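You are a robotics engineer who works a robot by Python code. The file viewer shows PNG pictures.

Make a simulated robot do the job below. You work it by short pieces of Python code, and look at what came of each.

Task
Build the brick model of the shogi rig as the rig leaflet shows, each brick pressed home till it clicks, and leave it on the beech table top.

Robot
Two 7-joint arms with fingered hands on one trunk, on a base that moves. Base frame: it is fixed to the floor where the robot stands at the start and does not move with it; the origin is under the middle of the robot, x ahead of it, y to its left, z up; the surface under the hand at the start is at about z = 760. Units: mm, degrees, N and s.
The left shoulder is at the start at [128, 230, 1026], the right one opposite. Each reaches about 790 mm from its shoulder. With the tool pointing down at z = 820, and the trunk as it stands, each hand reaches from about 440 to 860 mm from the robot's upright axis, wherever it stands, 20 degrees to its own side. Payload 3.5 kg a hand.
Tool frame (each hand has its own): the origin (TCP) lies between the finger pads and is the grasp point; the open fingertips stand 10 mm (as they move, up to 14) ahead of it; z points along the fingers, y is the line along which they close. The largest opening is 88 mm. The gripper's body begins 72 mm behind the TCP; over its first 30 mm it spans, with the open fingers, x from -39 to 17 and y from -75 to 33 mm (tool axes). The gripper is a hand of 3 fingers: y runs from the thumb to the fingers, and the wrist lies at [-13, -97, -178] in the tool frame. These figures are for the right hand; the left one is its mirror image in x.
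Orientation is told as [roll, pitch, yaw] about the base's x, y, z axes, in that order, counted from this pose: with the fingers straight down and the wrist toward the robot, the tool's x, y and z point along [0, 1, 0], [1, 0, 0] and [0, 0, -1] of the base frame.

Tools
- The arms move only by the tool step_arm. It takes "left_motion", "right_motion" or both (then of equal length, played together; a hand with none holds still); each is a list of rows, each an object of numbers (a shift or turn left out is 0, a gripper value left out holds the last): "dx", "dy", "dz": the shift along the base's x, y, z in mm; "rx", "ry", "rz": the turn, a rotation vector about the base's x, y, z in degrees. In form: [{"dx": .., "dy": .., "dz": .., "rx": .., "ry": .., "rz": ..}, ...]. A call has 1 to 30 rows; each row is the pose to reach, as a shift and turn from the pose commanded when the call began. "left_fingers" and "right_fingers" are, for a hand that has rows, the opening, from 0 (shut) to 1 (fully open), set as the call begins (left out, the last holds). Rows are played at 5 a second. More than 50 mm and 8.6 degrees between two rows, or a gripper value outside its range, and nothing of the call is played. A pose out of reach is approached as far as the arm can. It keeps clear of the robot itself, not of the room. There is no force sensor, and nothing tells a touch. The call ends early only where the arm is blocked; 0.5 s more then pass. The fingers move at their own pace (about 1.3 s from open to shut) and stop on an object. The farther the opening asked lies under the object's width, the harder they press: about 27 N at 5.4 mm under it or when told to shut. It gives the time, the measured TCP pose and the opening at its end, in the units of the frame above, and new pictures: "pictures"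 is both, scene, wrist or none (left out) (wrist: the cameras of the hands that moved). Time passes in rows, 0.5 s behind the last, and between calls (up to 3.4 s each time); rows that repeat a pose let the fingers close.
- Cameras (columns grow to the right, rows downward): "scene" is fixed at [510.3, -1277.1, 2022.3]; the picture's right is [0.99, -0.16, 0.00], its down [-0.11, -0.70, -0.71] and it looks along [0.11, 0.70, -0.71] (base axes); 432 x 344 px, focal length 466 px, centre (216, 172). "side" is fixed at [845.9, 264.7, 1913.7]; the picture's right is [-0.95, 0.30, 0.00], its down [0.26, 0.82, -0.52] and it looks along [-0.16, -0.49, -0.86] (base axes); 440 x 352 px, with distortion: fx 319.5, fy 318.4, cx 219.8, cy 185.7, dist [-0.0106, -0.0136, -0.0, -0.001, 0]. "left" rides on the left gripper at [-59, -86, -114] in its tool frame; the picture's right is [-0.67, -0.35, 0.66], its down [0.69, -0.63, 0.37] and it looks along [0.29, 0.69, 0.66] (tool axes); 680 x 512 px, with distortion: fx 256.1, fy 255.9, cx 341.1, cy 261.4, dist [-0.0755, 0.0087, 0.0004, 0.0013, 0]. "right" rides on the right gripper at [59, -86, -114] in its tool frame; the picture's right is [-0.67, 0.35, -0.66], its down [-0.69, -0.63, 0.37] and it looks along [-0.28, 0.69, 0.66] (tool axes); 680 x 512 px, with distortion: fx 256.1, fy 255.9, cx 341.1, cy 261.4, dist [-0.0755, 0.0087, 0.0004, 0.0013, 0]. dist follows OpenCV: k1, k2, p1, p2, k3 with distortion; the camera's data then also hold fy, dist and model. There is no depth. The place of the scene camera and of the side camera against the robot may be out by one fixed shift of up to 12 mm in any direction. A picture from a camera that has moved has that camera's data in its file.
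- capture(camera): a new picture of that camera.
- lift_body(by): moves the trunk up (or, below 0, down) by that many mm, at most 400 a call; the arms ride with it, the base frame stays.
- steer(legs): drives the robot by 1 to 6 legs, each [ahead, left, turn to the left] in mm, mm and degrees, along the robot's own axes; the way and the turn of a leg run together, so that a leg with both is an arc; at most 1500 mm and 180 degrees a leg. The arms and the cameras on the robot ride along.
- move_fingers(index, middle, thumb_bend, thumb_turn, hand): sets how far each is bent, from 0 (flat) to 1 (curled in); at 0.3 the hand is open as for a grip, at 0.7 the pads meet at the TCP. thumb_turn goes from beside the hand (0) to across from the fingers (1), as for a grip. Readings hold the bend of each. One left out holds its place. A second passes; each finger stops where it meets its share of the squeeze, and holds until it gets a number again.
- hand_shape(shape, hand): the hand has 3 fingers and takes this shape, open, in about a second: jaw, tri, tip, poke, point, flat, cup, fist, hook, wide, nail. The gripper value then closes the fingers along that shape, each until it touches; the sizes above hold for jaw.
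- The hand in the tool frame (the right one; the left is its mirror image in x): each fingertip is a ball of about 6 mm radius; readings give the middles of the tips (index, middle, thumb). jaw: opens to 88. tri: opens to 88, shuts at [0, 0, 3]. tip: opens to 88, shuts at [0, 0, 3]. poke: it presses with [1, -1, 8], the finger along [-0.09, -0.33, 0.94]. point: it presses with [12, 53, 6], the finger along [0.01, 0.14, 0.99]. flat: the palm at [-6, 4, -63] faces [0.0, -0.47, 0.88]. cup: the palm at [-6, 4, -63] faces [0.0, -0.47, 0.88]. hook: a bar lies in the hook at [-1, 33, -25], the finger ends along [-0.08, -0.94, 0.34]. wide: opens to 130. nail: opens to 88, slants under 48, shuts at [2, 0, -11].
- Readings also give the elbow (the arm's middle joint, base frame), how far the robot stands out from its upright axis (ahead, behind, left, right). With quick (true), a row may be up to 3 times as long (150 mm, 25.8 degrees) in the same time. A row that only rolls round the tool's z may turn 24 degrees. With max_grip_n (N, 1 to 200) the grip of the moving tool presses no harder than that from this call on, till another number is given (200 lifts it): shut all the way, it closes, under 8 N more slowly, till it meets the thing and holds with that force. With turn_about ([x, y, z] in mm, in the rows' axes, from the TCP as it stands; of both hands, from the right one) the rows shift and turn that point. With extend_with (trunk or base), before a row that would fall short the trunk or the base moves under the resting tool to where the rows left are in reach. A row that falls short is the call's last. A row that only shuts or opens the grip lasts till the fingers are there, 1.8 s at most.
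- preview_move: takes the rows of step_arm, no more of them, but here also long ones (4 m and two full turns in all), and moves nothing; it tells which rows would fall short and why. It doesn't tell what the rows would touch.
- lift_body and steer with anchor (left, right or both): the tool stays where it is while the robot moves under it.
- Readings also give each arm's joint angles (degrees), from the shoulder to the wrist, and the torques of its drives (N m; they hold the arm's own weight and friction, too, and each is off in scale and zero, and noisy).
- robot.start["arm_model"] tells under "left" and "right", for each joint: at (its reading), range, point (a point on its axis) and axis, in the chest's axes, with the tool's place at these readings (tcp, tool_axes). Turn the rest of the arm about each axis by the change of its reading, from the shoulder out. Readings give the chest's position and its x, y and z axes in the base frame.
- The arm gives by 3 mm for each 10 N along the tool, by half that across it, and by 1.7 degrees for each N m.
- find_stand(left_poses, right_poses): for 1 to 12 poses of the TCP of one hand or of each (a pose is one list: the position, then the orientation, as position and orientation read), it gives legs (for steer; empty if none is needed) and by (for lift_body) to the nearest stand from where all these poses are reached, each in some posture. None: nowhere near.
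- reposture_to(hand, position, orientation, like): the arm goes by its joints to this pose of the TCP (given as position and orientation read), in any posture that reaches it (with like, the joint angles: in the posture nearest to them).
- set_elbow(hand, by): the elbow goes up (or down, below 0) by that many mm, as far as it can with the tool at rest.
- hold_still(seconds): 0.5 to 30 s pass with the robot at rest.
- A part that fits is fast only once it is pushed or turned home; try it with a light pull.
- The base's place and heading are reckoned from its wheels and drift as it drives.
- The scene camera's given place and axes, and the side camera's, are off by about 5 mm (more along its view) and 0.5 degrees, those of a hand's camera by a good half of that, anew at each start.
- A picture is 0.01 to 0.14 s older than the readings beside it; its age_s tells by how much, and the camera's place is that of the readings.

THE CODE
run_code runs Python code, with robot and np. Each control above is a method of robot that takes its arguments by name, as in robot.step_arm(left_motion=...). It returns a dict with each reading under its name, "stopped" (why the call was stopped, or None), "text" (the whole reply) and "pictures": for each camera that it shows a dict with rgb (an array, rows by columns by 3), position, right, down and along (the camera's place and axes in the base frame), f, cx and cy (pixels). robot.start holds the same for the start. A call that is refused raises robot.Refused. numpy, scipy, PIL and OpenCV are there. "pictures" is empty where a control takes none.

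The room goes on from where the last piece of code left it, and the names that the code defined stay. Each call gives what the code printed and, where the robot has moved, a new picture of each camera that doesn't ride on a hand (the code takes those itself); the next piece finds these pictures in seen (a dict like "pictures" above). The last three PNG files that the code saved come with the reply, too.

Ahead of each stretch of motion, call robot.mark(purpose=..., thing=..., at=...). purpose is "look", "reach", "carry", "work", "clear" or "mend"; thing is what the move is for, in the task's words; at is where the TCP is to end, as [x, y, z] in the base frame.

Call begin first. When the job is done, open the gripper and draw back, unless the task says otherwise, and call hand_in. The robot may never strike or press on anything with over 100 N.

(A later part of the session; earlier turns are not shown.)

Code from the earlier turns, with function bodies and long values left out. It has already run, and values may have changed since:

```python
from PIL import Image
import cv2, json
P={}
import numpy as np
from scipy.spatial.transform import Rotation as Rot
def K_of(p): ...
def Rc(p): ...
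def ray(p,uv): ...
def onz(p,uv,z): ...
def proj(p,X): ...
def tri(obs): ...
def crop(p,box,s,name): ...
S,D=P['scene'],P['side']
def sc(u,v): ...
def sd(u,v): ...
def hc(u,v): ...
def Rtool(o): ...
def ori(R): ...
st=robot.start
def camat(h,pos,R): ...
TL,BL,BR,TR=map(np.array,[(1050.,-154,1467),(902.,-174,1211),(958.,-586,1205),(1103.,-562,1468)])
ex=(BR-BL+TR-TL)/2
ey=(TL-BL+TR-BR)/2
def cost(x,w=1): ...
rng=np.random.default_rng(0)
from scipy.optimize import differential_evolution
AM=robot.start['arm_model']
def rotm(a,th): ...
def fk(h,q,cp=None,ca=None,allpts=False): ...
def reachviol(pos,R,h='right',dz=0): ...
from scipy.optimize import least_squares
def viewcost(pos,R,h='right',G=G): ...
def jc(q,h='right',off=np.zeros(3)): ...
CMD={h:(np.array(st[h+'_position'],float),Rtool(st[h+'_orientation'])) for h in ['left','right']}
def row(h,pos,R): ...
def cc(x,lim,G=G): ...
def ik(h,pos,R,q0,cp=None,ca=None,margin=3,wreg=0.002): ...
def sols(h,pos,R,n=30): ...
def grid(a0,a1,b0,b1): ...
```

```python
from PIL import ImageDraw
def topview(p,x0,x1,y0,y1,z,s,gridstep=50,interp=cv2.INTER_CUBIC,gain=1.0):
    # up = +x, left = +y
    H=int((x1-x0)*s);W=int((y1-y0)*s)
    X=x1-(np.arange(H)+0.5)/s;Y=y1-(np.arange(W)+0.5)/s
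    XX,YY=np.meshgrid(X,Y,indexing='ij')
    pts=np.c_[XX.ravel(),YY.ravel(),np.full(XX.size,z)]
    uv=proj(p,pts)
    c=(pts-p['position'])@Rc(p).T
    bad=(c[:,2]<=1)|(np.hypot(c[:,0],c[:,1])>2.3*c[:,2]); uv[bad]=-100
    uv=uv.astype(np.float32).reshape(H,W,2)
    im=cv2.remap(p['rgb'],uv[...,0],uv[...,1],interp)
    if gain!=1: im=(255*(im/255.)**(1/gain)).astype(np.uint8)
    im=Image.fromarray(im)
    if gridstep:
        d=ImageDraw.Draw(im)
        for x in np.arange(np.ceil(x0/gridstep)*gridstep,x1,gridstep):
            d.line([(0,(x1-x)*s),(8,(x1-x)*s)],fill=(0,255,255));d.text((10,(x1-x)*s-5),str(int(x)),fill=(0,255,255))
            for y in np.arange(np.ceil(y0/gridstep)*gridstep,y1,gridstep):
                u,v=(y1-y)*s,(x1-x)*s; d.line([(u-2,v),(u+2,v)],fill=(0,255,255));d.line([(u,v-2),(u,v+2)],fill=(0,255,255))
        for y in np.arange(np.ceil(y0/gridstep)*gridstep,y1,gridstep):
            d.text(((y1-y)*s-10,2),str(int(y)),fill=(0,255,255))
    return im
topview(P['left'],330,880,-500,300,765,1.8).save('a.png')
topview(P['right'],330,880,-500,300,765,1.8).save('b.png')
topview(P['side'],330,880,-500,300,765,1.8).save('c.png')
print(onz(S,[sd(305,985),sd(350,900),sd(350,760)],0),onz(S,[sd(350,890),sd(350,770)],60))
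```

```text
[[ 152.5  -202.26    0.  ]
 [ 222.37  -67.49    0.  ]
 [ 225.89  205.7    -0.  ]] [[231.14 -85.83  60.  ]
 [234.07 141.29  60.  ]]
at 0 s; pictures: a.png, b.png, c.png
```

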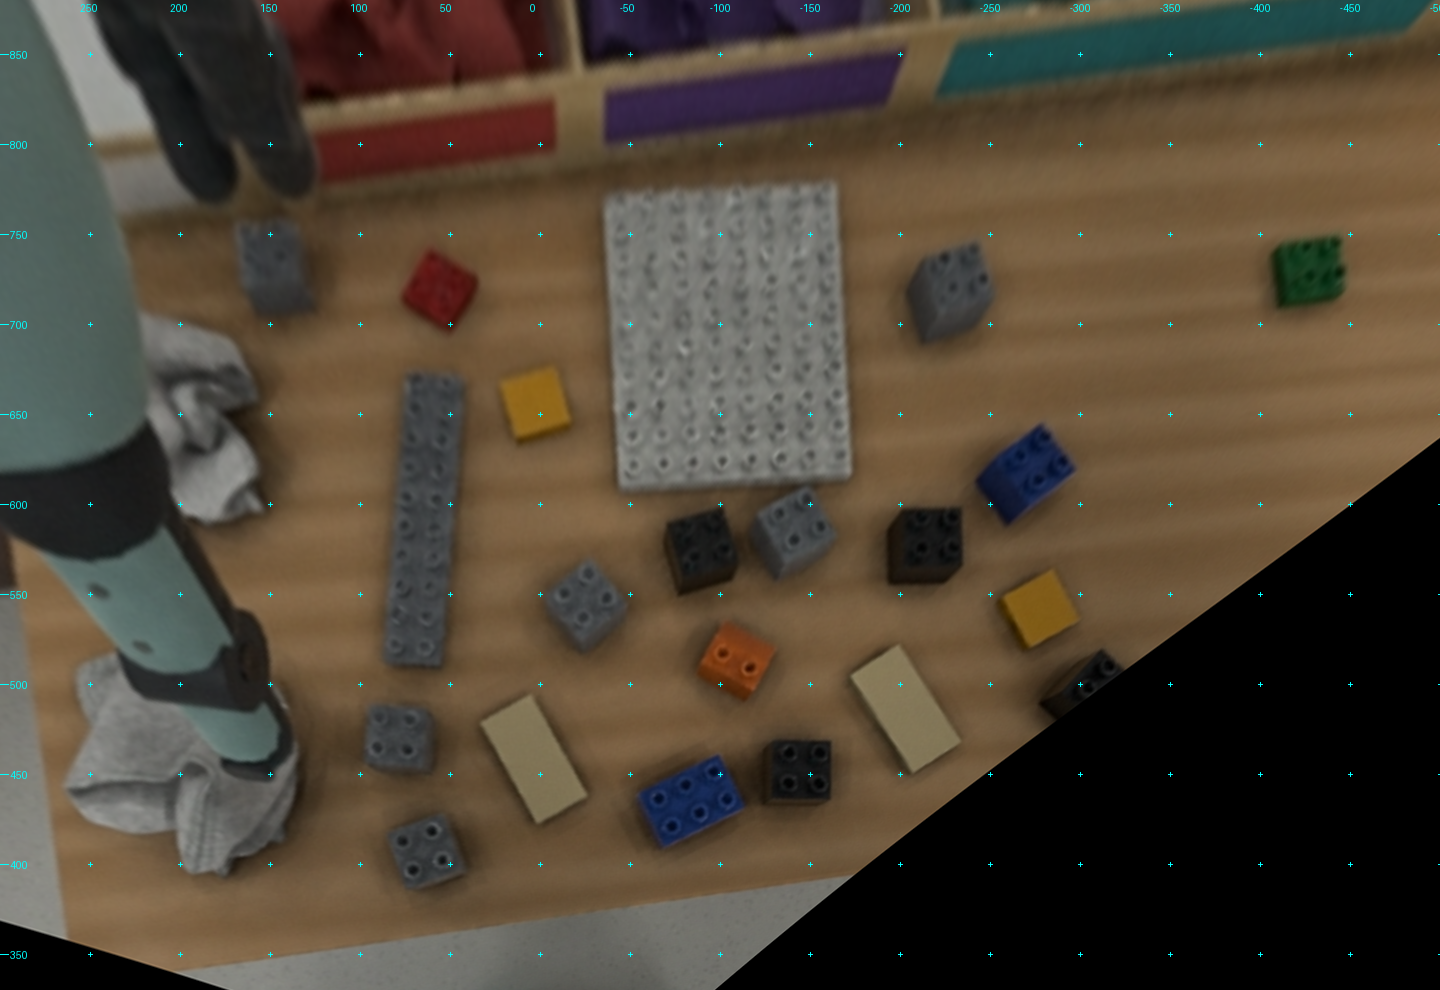

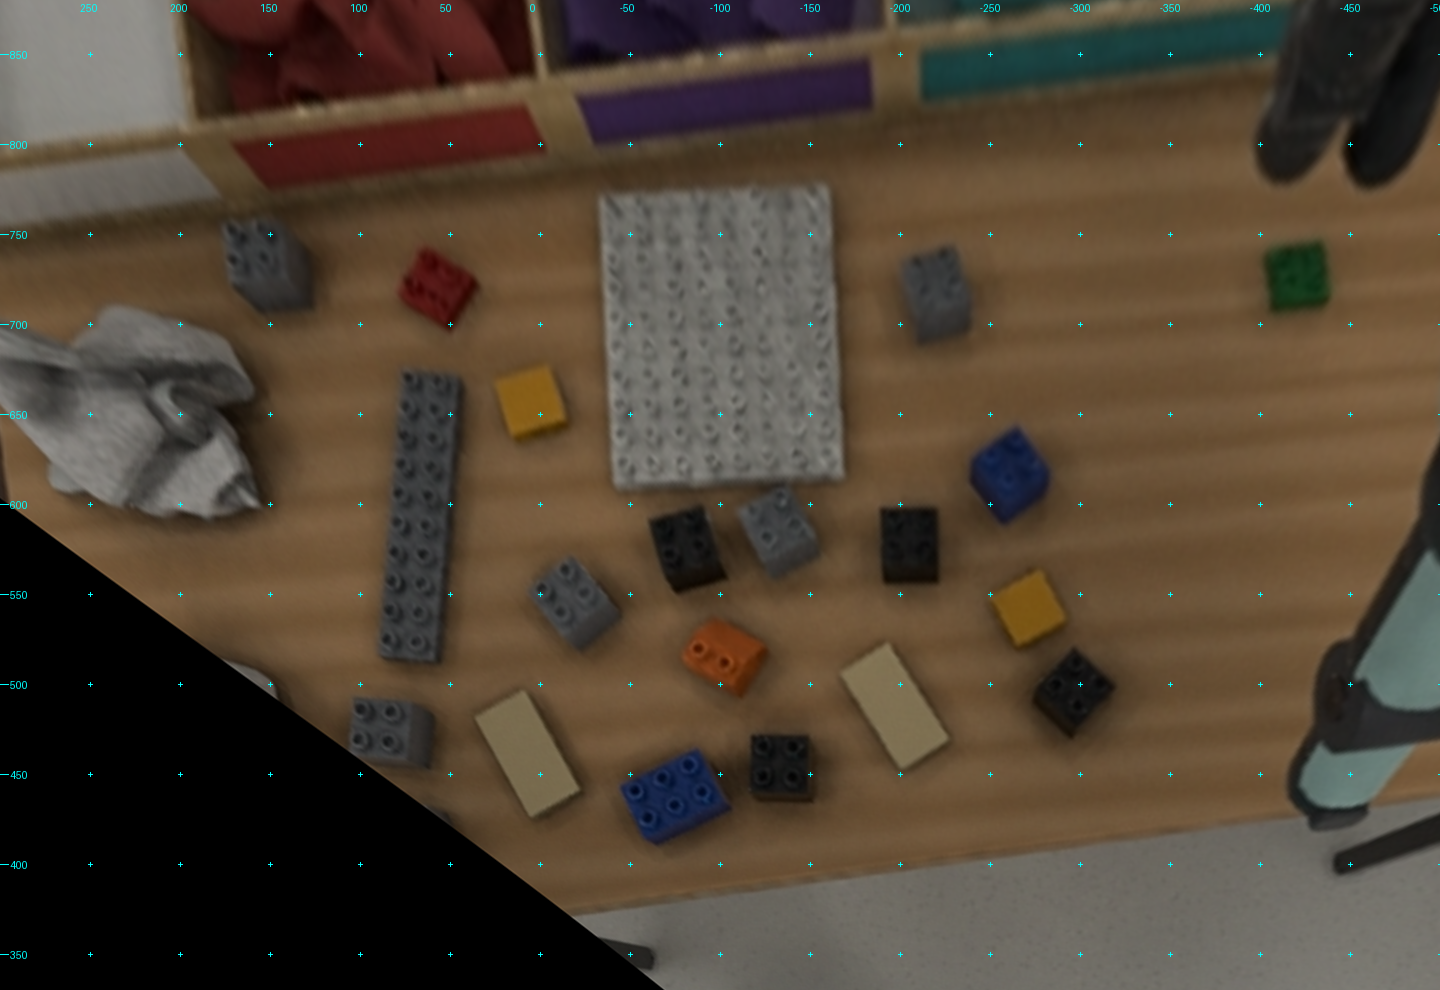

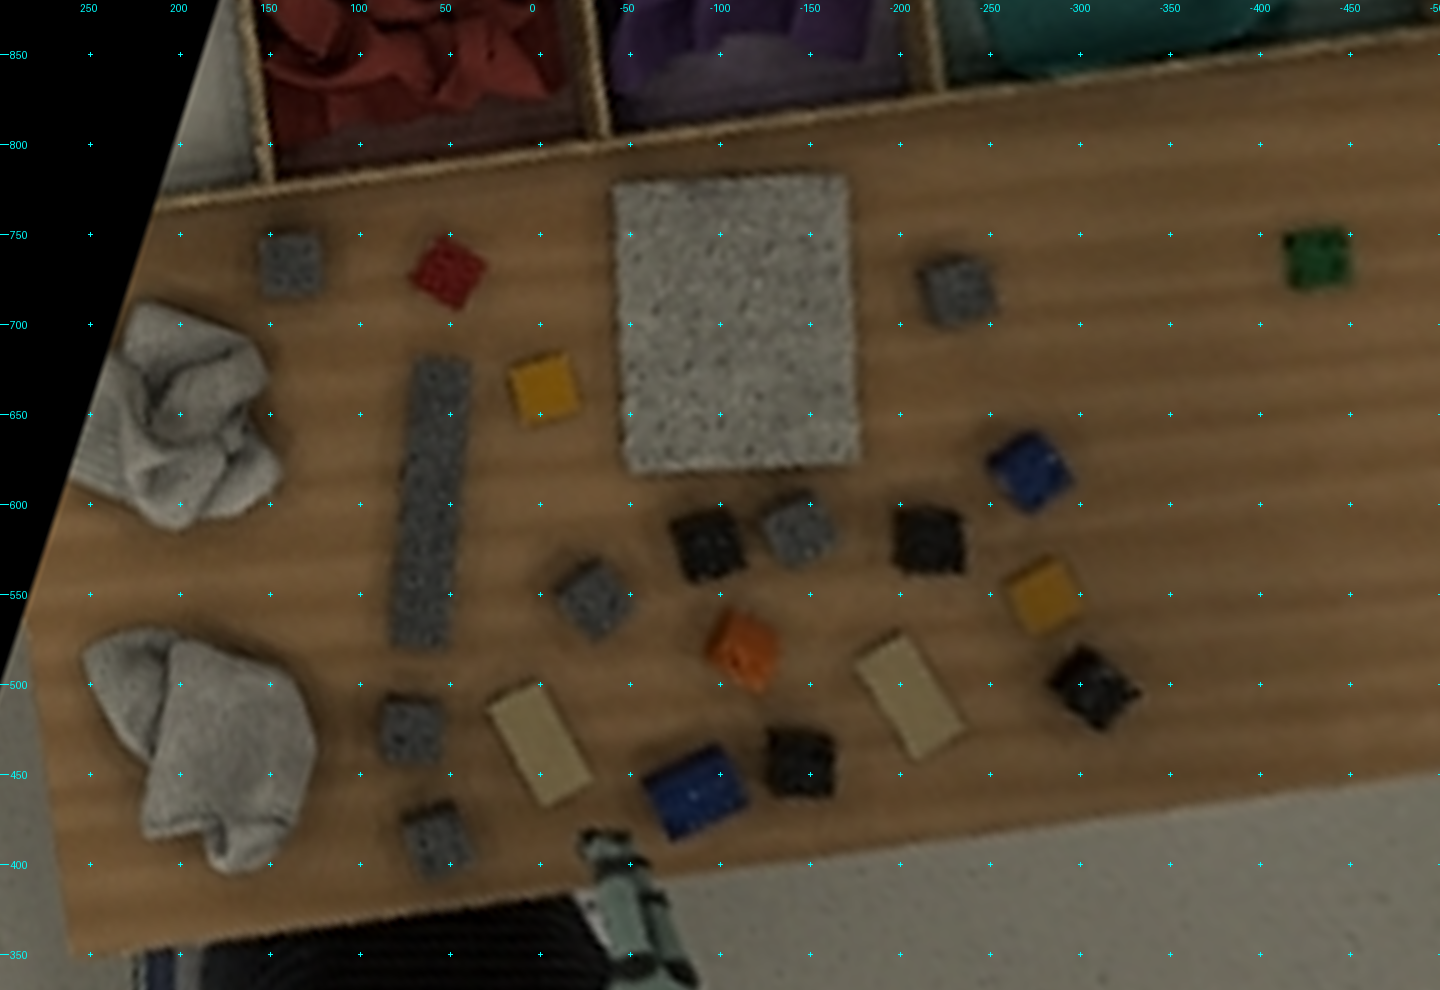

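```python
LAST={}
def upd(r):
    global LAST
    LAST=r
    if r.get('stopped'): print('STOPPED:',r['stopped'])
    return r
def pose(h,r=None):
    r=r or LAST
    return np.array(r[h+'_position'],float),Rtool(r[h+'_orientation'])
tgt=[729.,-232.,1240.];o=[49.4,-6.4,-7.]
robot.mark(purpose='look',thing='rig leaflet',at=tgt)
r=upd(robot.reposture_to(hand='right',position=tgt,orientation=o,like=[127,57,-53,40,123,-82,63]))
print(r['text'])
CMD['right']=(np.array(tgt),Rtool(o))
SHOTS=[]
def shot(h,tag=''):
    r=robot.capture(camera=h);p=r['pictures'][h]
    p['hand']=h;p['tag']=tag
    p['tcp']=pose(h,r if h+'_position' in r else None) if h in('left','right') else None
    SHOTS.append(p);return p
p=shot('right','leaf1')
crop(p,(0,0,680,512),2,'a.png')
```

```text
t: 2.5
left_position: [449.9, 33.5, 1021.6]
left_orientation: [0.1, 0.1, 0.0]
left_grip_width: 87.5
left_shape: jaw
left_bend: [0.3, 0.3, 0.3, 0.97]
left_fingertips: [[-5.1, 49.0, 1.8], [9.2, 50.1, 3.0], [0.0, -49.0, 0.7]]
left_joint angles: [143.3, 57.4, -80.6, 121.8, 126.3, -106.8, 129.9]
left_joint torques: [8.84, 2.04, 4.63, -2.98, -0.45, -0.12, -0.03]
left_elbow: [342.9, 332.9, 1207.8]
right_position: [730.2, -232.7, 1240.4]
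right_orientation: [49.3, -6.2, -7.0]
right_grip_width: 87.7
right_shape: jaw
right_bend: [0.3, 0.3, 0.3, 0.97]
right_fingertips: [[5.6, 49.4, 1.9], [-9.4, 50.8, 3.3], [0.2, -50.0, 0.6]]
right_joint angles: [130.6, 56.5, -58.7, 30.3, 132.3, -85.3, 55.4]
right_joint torques: [18.96, 1.85, 4.31, 2.14, 0.33, 0.33, 0.22]
right_elbow: [369.9, -344.1, 1169.9]
trunk travel left (down, up): [-100.0, 355.0]
robot x, y, heading: [1.0, 3.5, -0.1]
stands out: [792.0, 241.0, 390.0, 425.0]
chest position: [72.3, -0.2, 1008.9]
chest axes: [[0.9445, 0.0003, -0.3286], [-0.0001, 1.0, 0.0009], [0.3286, -0.0008, 0.9445]]
at 2 s; pictures: scene, side, a.png
```

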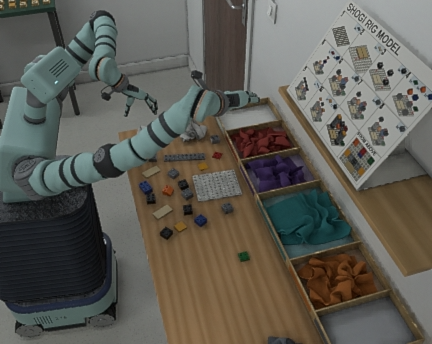

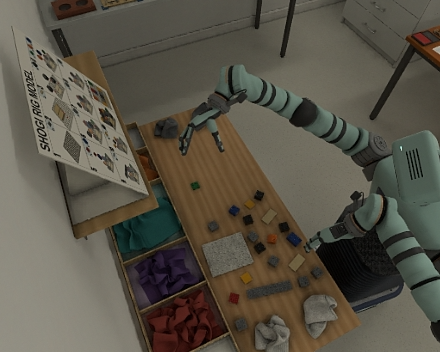

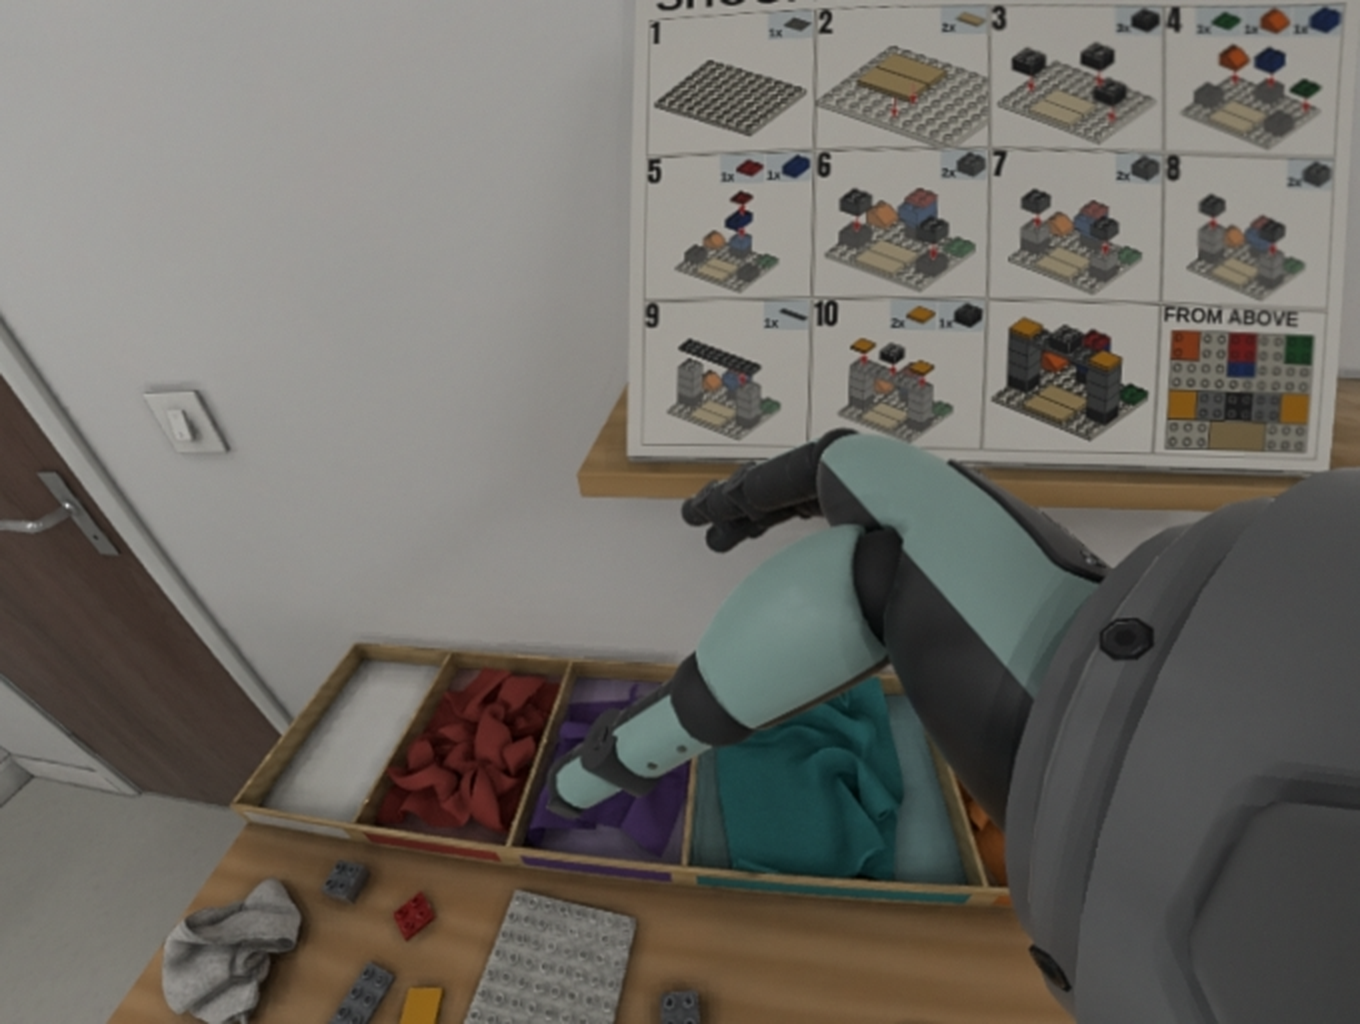

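```python
ims=[robot.capture(camera='right')['pictures']['right']['rgb'].astype(float) for i in range(6)]
print(np.std(ims,axis=0).mean())
leaf=dict(p);leaf['rgb']=np.mean(ims,0).round().astype(np.uint8)
def enh(p,box,s,name,g=1.3):
    im=Image.fromarray(p['rgb']).crop(box); im=im.resize((int(im.width*s),int(im.height*s)),Image.LANCZOS)
    a=np.array(im).astype(float); b=cv2.GaussianBlur(a,(0,0),s*1.0); a=np.clip((a+0.8*(a-b))*g,0,255)
    Image.fromarray(a.astype(np.uint8)).save(name)
enh(leaf,(490,145,670,235),8,'a.png')
enh(leaf,(490,0,680,80),8,'b.png')
enh(leaf,(318,0,498,150),8,'c.png')
```

```text
3.571007823998688
at 2 s; pictures: a.png, b.png, c.png
```

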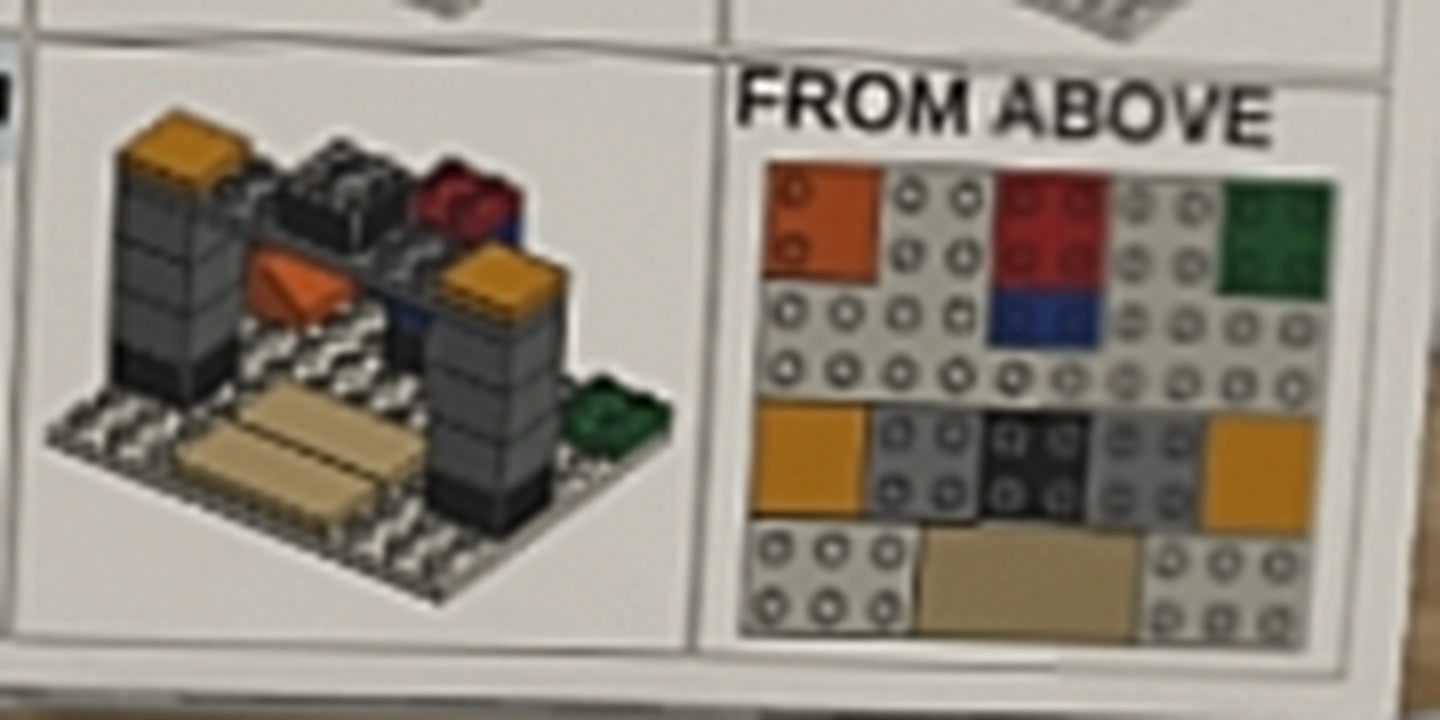

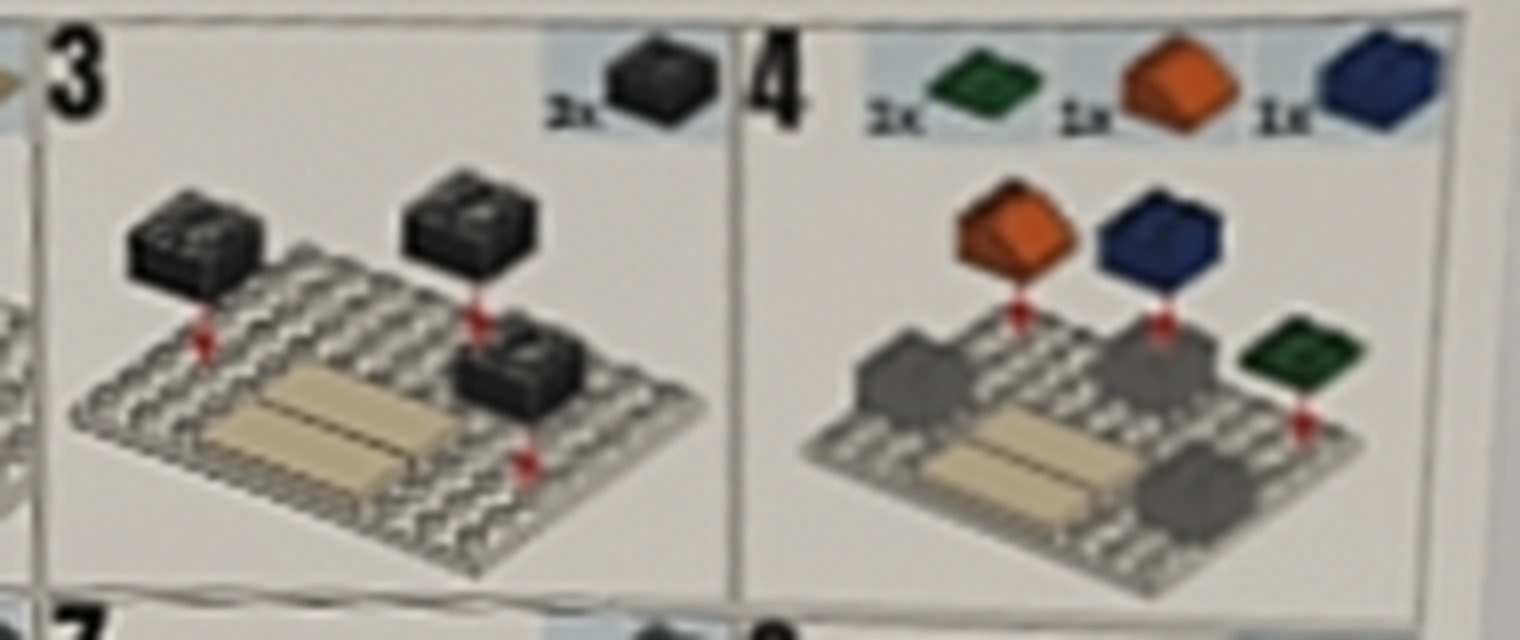

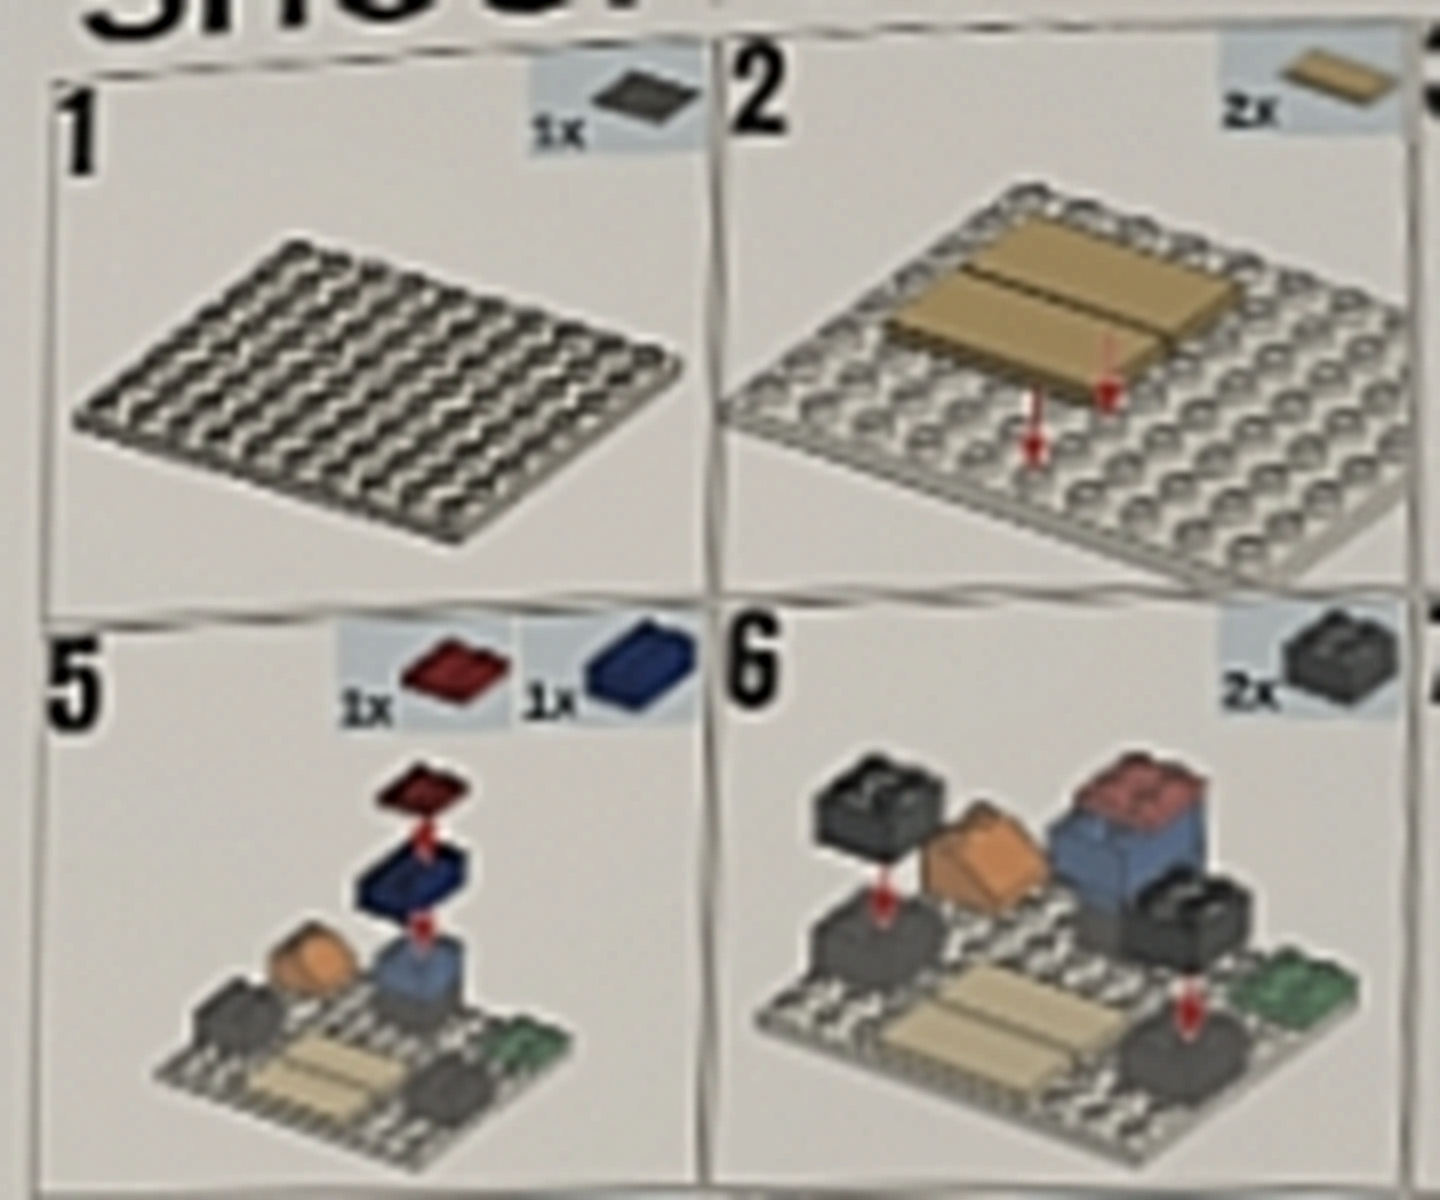

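```python
enh(leaf,(490,72,670,155),8,'a.png')
enh(leaf,(318,145,498,228),8,'b.png')
# overlay check
def overlay(box,s,corners,boxes,hz):
    im=Image.fromarray(leaf['rgb']).crop(box); im=im.resize((int(im.width*s),int(im.height*s)),Image.LANCZOS)
    im=Image.fromarray(np.clip(np.array(im)*1.35,0,255).astype(np.uint8))
    H=cv2.getPerspectiveTransform(np.float32([(0,0),(10,0),(10,8),(0,8)]),np.float32(corners))
    d=ImageDraw.Draw(im)
    def f(i,j,k): 
        v=H@[i,j,1];return (v[0]/v[2],v[1]/v[2]-k*hz)
    for i0,i1,j0,j1,k in boxes:
        d.line([f(i0,j0,k),f(i1,j0,k),f(i1,j1,k),f(i0,j1,k),f(i0,j0,k)],fill=(0,255,0))
        c=f((i0+i1)/2,(j0+j1)/2,k);d.ellipse([c[0]-2,c[1]-2,c[0]+2,c[1]+2],fill=(0,255,255))
    return im
a=overlay((490,0,680,80),8,[(68,412),(478,565),(706,398),(303,250)],[(0,2,2,4,0),(8,10,2,4,0),(4,6,6,8,0),(3,7,0,2,.33),(3,7,2,4,.33)],48)
b=overlay((318,70,498,150),8,[(755,455),(1140,597),(1360,435),(975,295)],[(0,2,2,4,0),(8,10,2,4,0),(4,6,6,8,0),(4,6,5,8,3),(3,7,0,2,.33),(3,7,2,4,.33),(0,2,6,8,0)],46)
o=Image.new('RGB',(1520,1280));o.paste(a,(0,0));o.paste(b,(0,640));o.save('c.png')
```

```text
at 2 s; pictures: a.png, b.png, c.png
```

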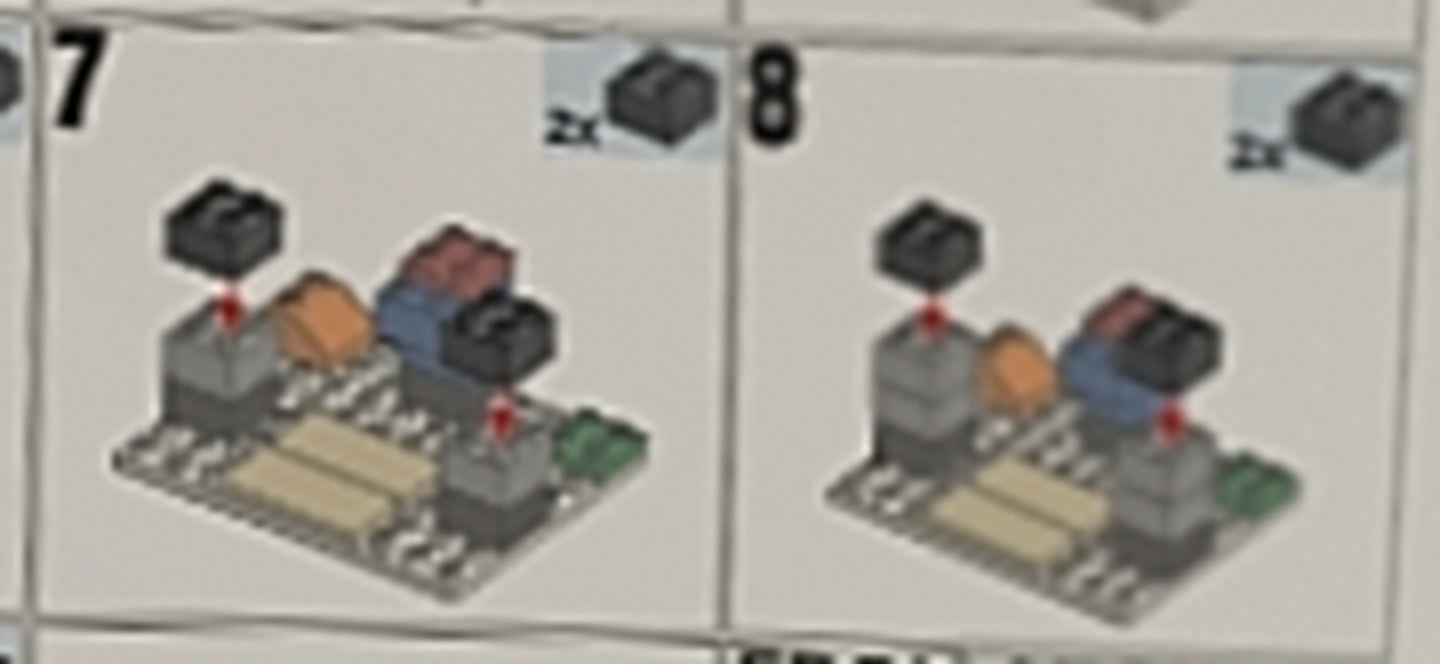

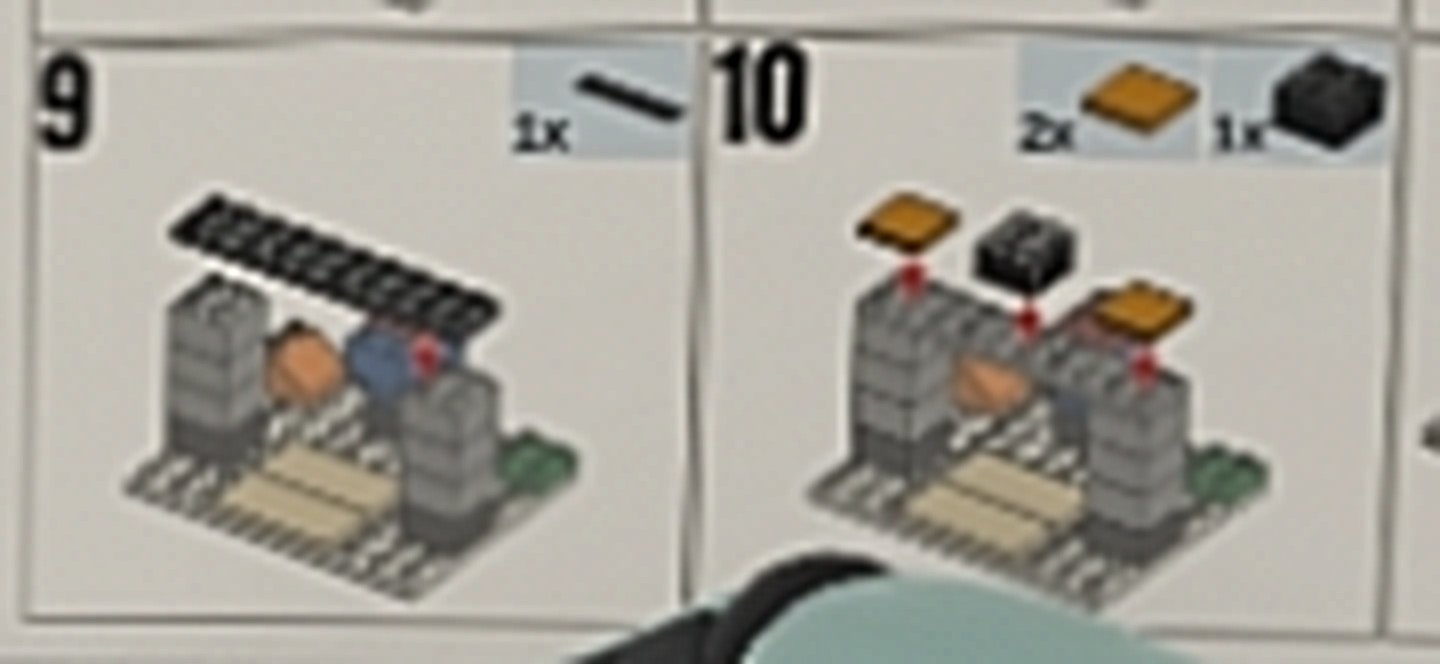

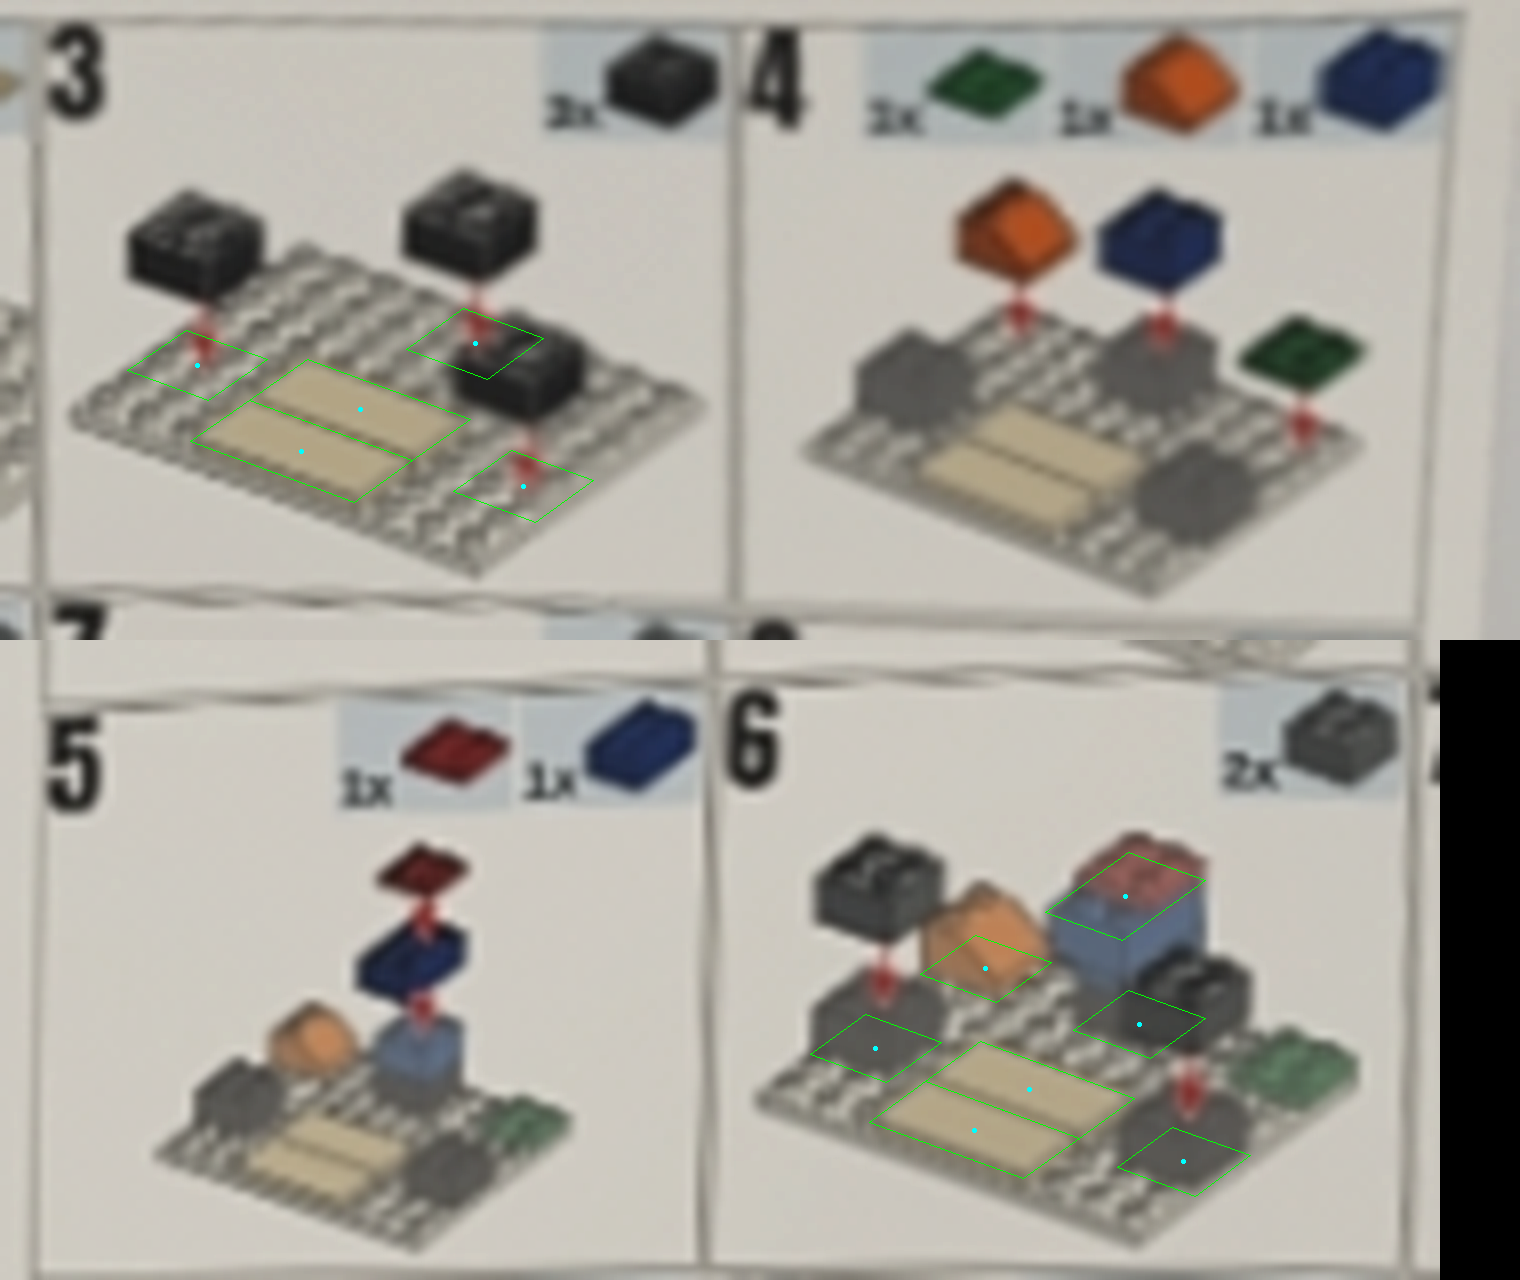

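```python
def shot(h,tag='',n=5):
    rs=[robot.capture(camera=h) for i in range(n)]
    p=dict(rs[-1]['pictures'][h])
    p['f32']=np.mean([r['pictures'][h]['rgb'] for r in rs],0).astype(np.float32)
    p['rgb']=p['f32'].round().astype(np.uint8)
    p['hand']=h;p['tag']=tag
    if h in('left','right'):
        p['tcp']=pose(h); p['q']=LAST[h+'_joint angles'];p['tips']=np.array(LAST[h+'_fingertips'])
    SHOTS.append(p);return p
r=robot.capture(camera='right');print(r.keys(),r['text'])
pl=shot('left','start');pr=shot('right','leaf')
for p in (pl,pr):
    pos,R=p['tcp'];print(R.T@(p['position']-pos),(Rc(p)@R).round(4), p['position'])
print(fk('right',LAST['right_joint angles'],LAST['chest position'],LAST['chest axes'])[0],LAST['right_position'])
enh(pl,(380,120,680,430),4,'a.png',1.4)
```

```text
dict_keys(['stopped', 'text', 'taken', 'pictures']) taken
[ -58.7   -84.5  -113.96] [[-0.67 -0.35  0.66]
 [ 0.69 -0.63  0.37]
 [ 0.28  0.7   0.66]] [ 365.6  -25.4 1135.6]
[  58.23  -84.97 -113.67] [[-0.67  0.35 -0.66]
 [-0.69 -0.63  0.36]
 [-0.29  0.69  0.66]] [ 627.8 -268.7 1348.8]
[ 725.84 -231.73 1244.13] [730.2, -232.7, 1240.4]
at 2 s; pictures: a.png
```

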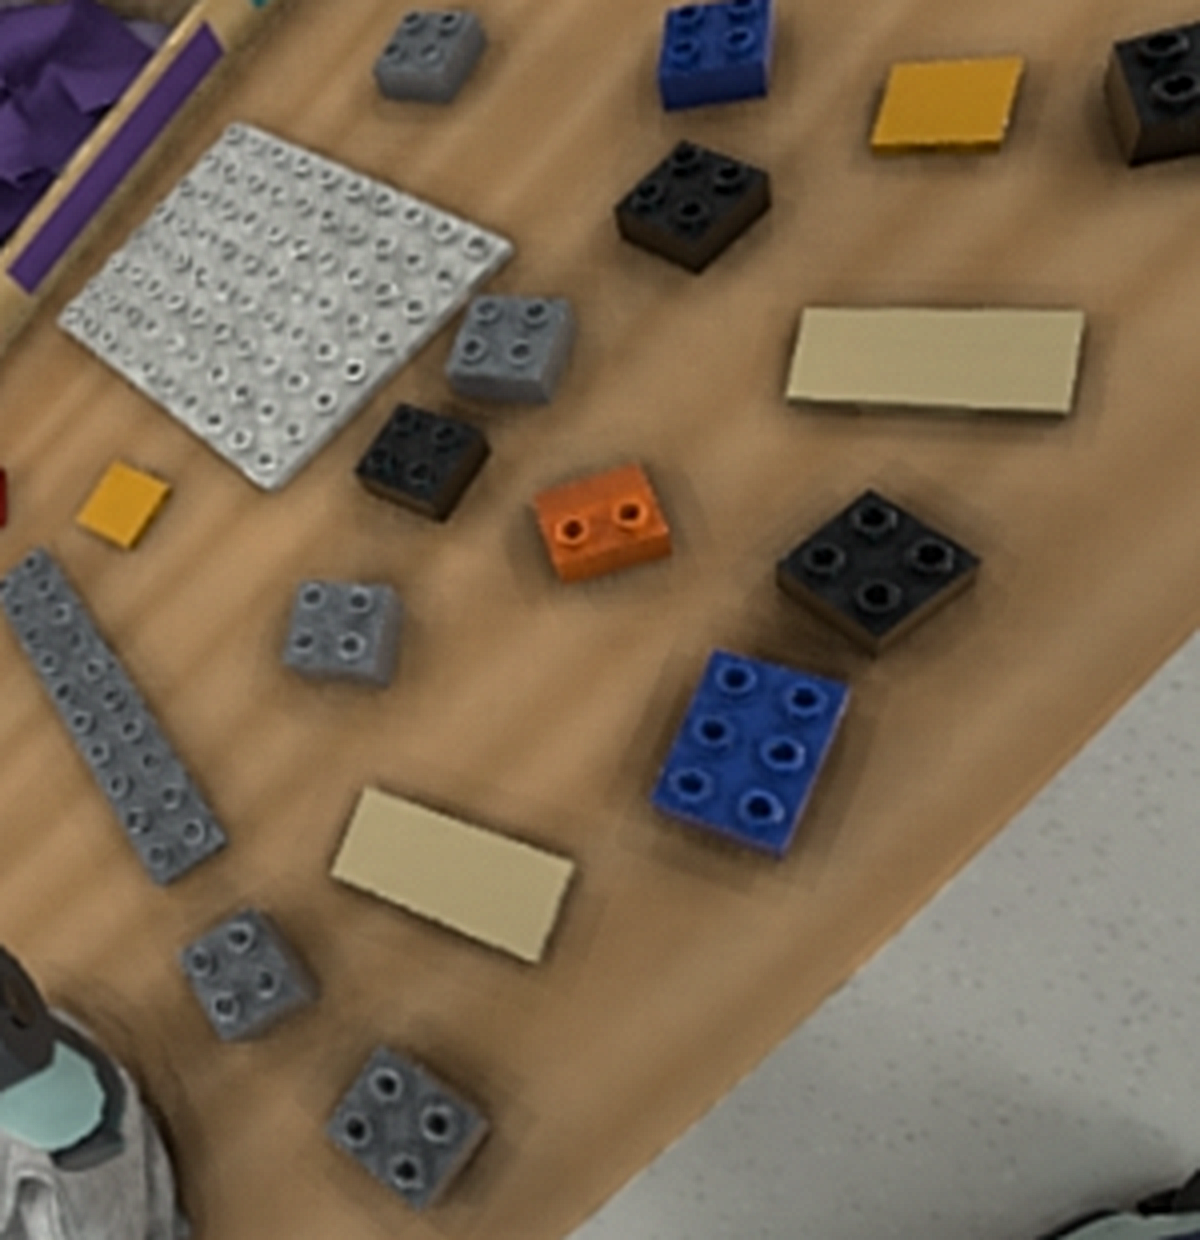

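```python
from scipy.spatial.transform import Slerp
def plan(h,wps,vmax=40,wmax=7.5,ease=True,start=None):
    # wps: list of (pos,R); returns list of (pos,R) rows along a polyline, eased at both ends
    pts=[start or CMD[h]]+[(np.array(p,float),R) for p,R in wps]
    L=[0]
    for a,b in zip(pts[:-1],pts[1:]):
        L.append(L[-1]+max(np.linalg.norm(b[0]-a[0])/vmax,Rot.from_matrix(b[1]@a[1].T).magnitude()*180/np.pi/wmax,1e-6))
    T=L[-1]
    n=max(1,int(np.ceil(T+(1.5 if ease and T>1 else 0))))
    w=np.ones(n)
    if ease and n>=3:
        w[0]=0.5;w[-1]=0.3;w[-2]=min(w[-2],0.7)
    s=np.cumsum(w)/w.sum()*T
    sl=Slerp(L,Rot.from_matrix([p[1] for p in pts]));PP=np.array([p[0] for p in pts])
    s=np.clip(s,0,T)
    return [(np.array([np.interp(x,L,PP[:,k]) for k in range(3)]),sl(x).as_matrix()) for x in s]
def play(h,rows,fingers=None,show=True,**kw):
    for k in range(0,len(rows),30):
        part=rows[k:k+30]
        a={h+'_motion':[row(h,p,R) for p,R in part]}
        if fingers is not None and k==0: a[h+'_fingers']=float(fingers)
        r=upd(robot.step_arm(**a,**kw))
        CMD[h]=(part[-1][0].copy(),part[-1][1].copy())
        if r.get('stopped') or 'short' in r['text']:
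            print(r['text']); raise RuntimeError('move stopped')
    if show: stat(h)
    return r
def stat(h):
    p,R=pose(h)
    print(h,'t',LAST['t'],'at',p,LAST[h+'_orientation'],'err',p-CMD[h][0],Rot.from_matrix(R@CMD[h][1].T).as_rotvec(degrees=True),'w',LAST[h+'_grip_width'])
def go(h,wps,fingers=None,vmax=40,wmax=7.5,**kw):
    return play(h,plan(h,wps,vmax,wmax),fingers,**kw)
def prev(h,wps):
    t=robot.preview_move(**{h+'_motion':[row(h,np.array(p,float),R) for p,R in wps]})['text']; return t.split('\n')[0]
def Y(yaw): return Rtool([0,0,yaw])
print(prev('right',[([600,-210,960],Y(10)),([487,-200,840],Y(30)),([487,-200,772],Y(30)),([690,-150,790],Y(2))]))
robot.mark(purpose='reach',thing='tan tile',at=[487,-200,772])
go('right',[([600,-210,960],Y(10))])
p1=shot('right','in1')
print(LAST['right_joint angles'])
crop(p1,(0,0,680,512),2,'a.png')
```

```text
every row is in reach
right t 5.7 at [ 600.6 -210.6  961.5] [0.1, -0.1, 10.0] err [ 0.6 -0.6  1.5] [ 0.12 -0.08  0.  ] w 87.7
[111.8, 79.7, -72.9, 108.1, 104.7, -82.4, 72.0]
at 6 s; pictures: scene, side, a.png
```

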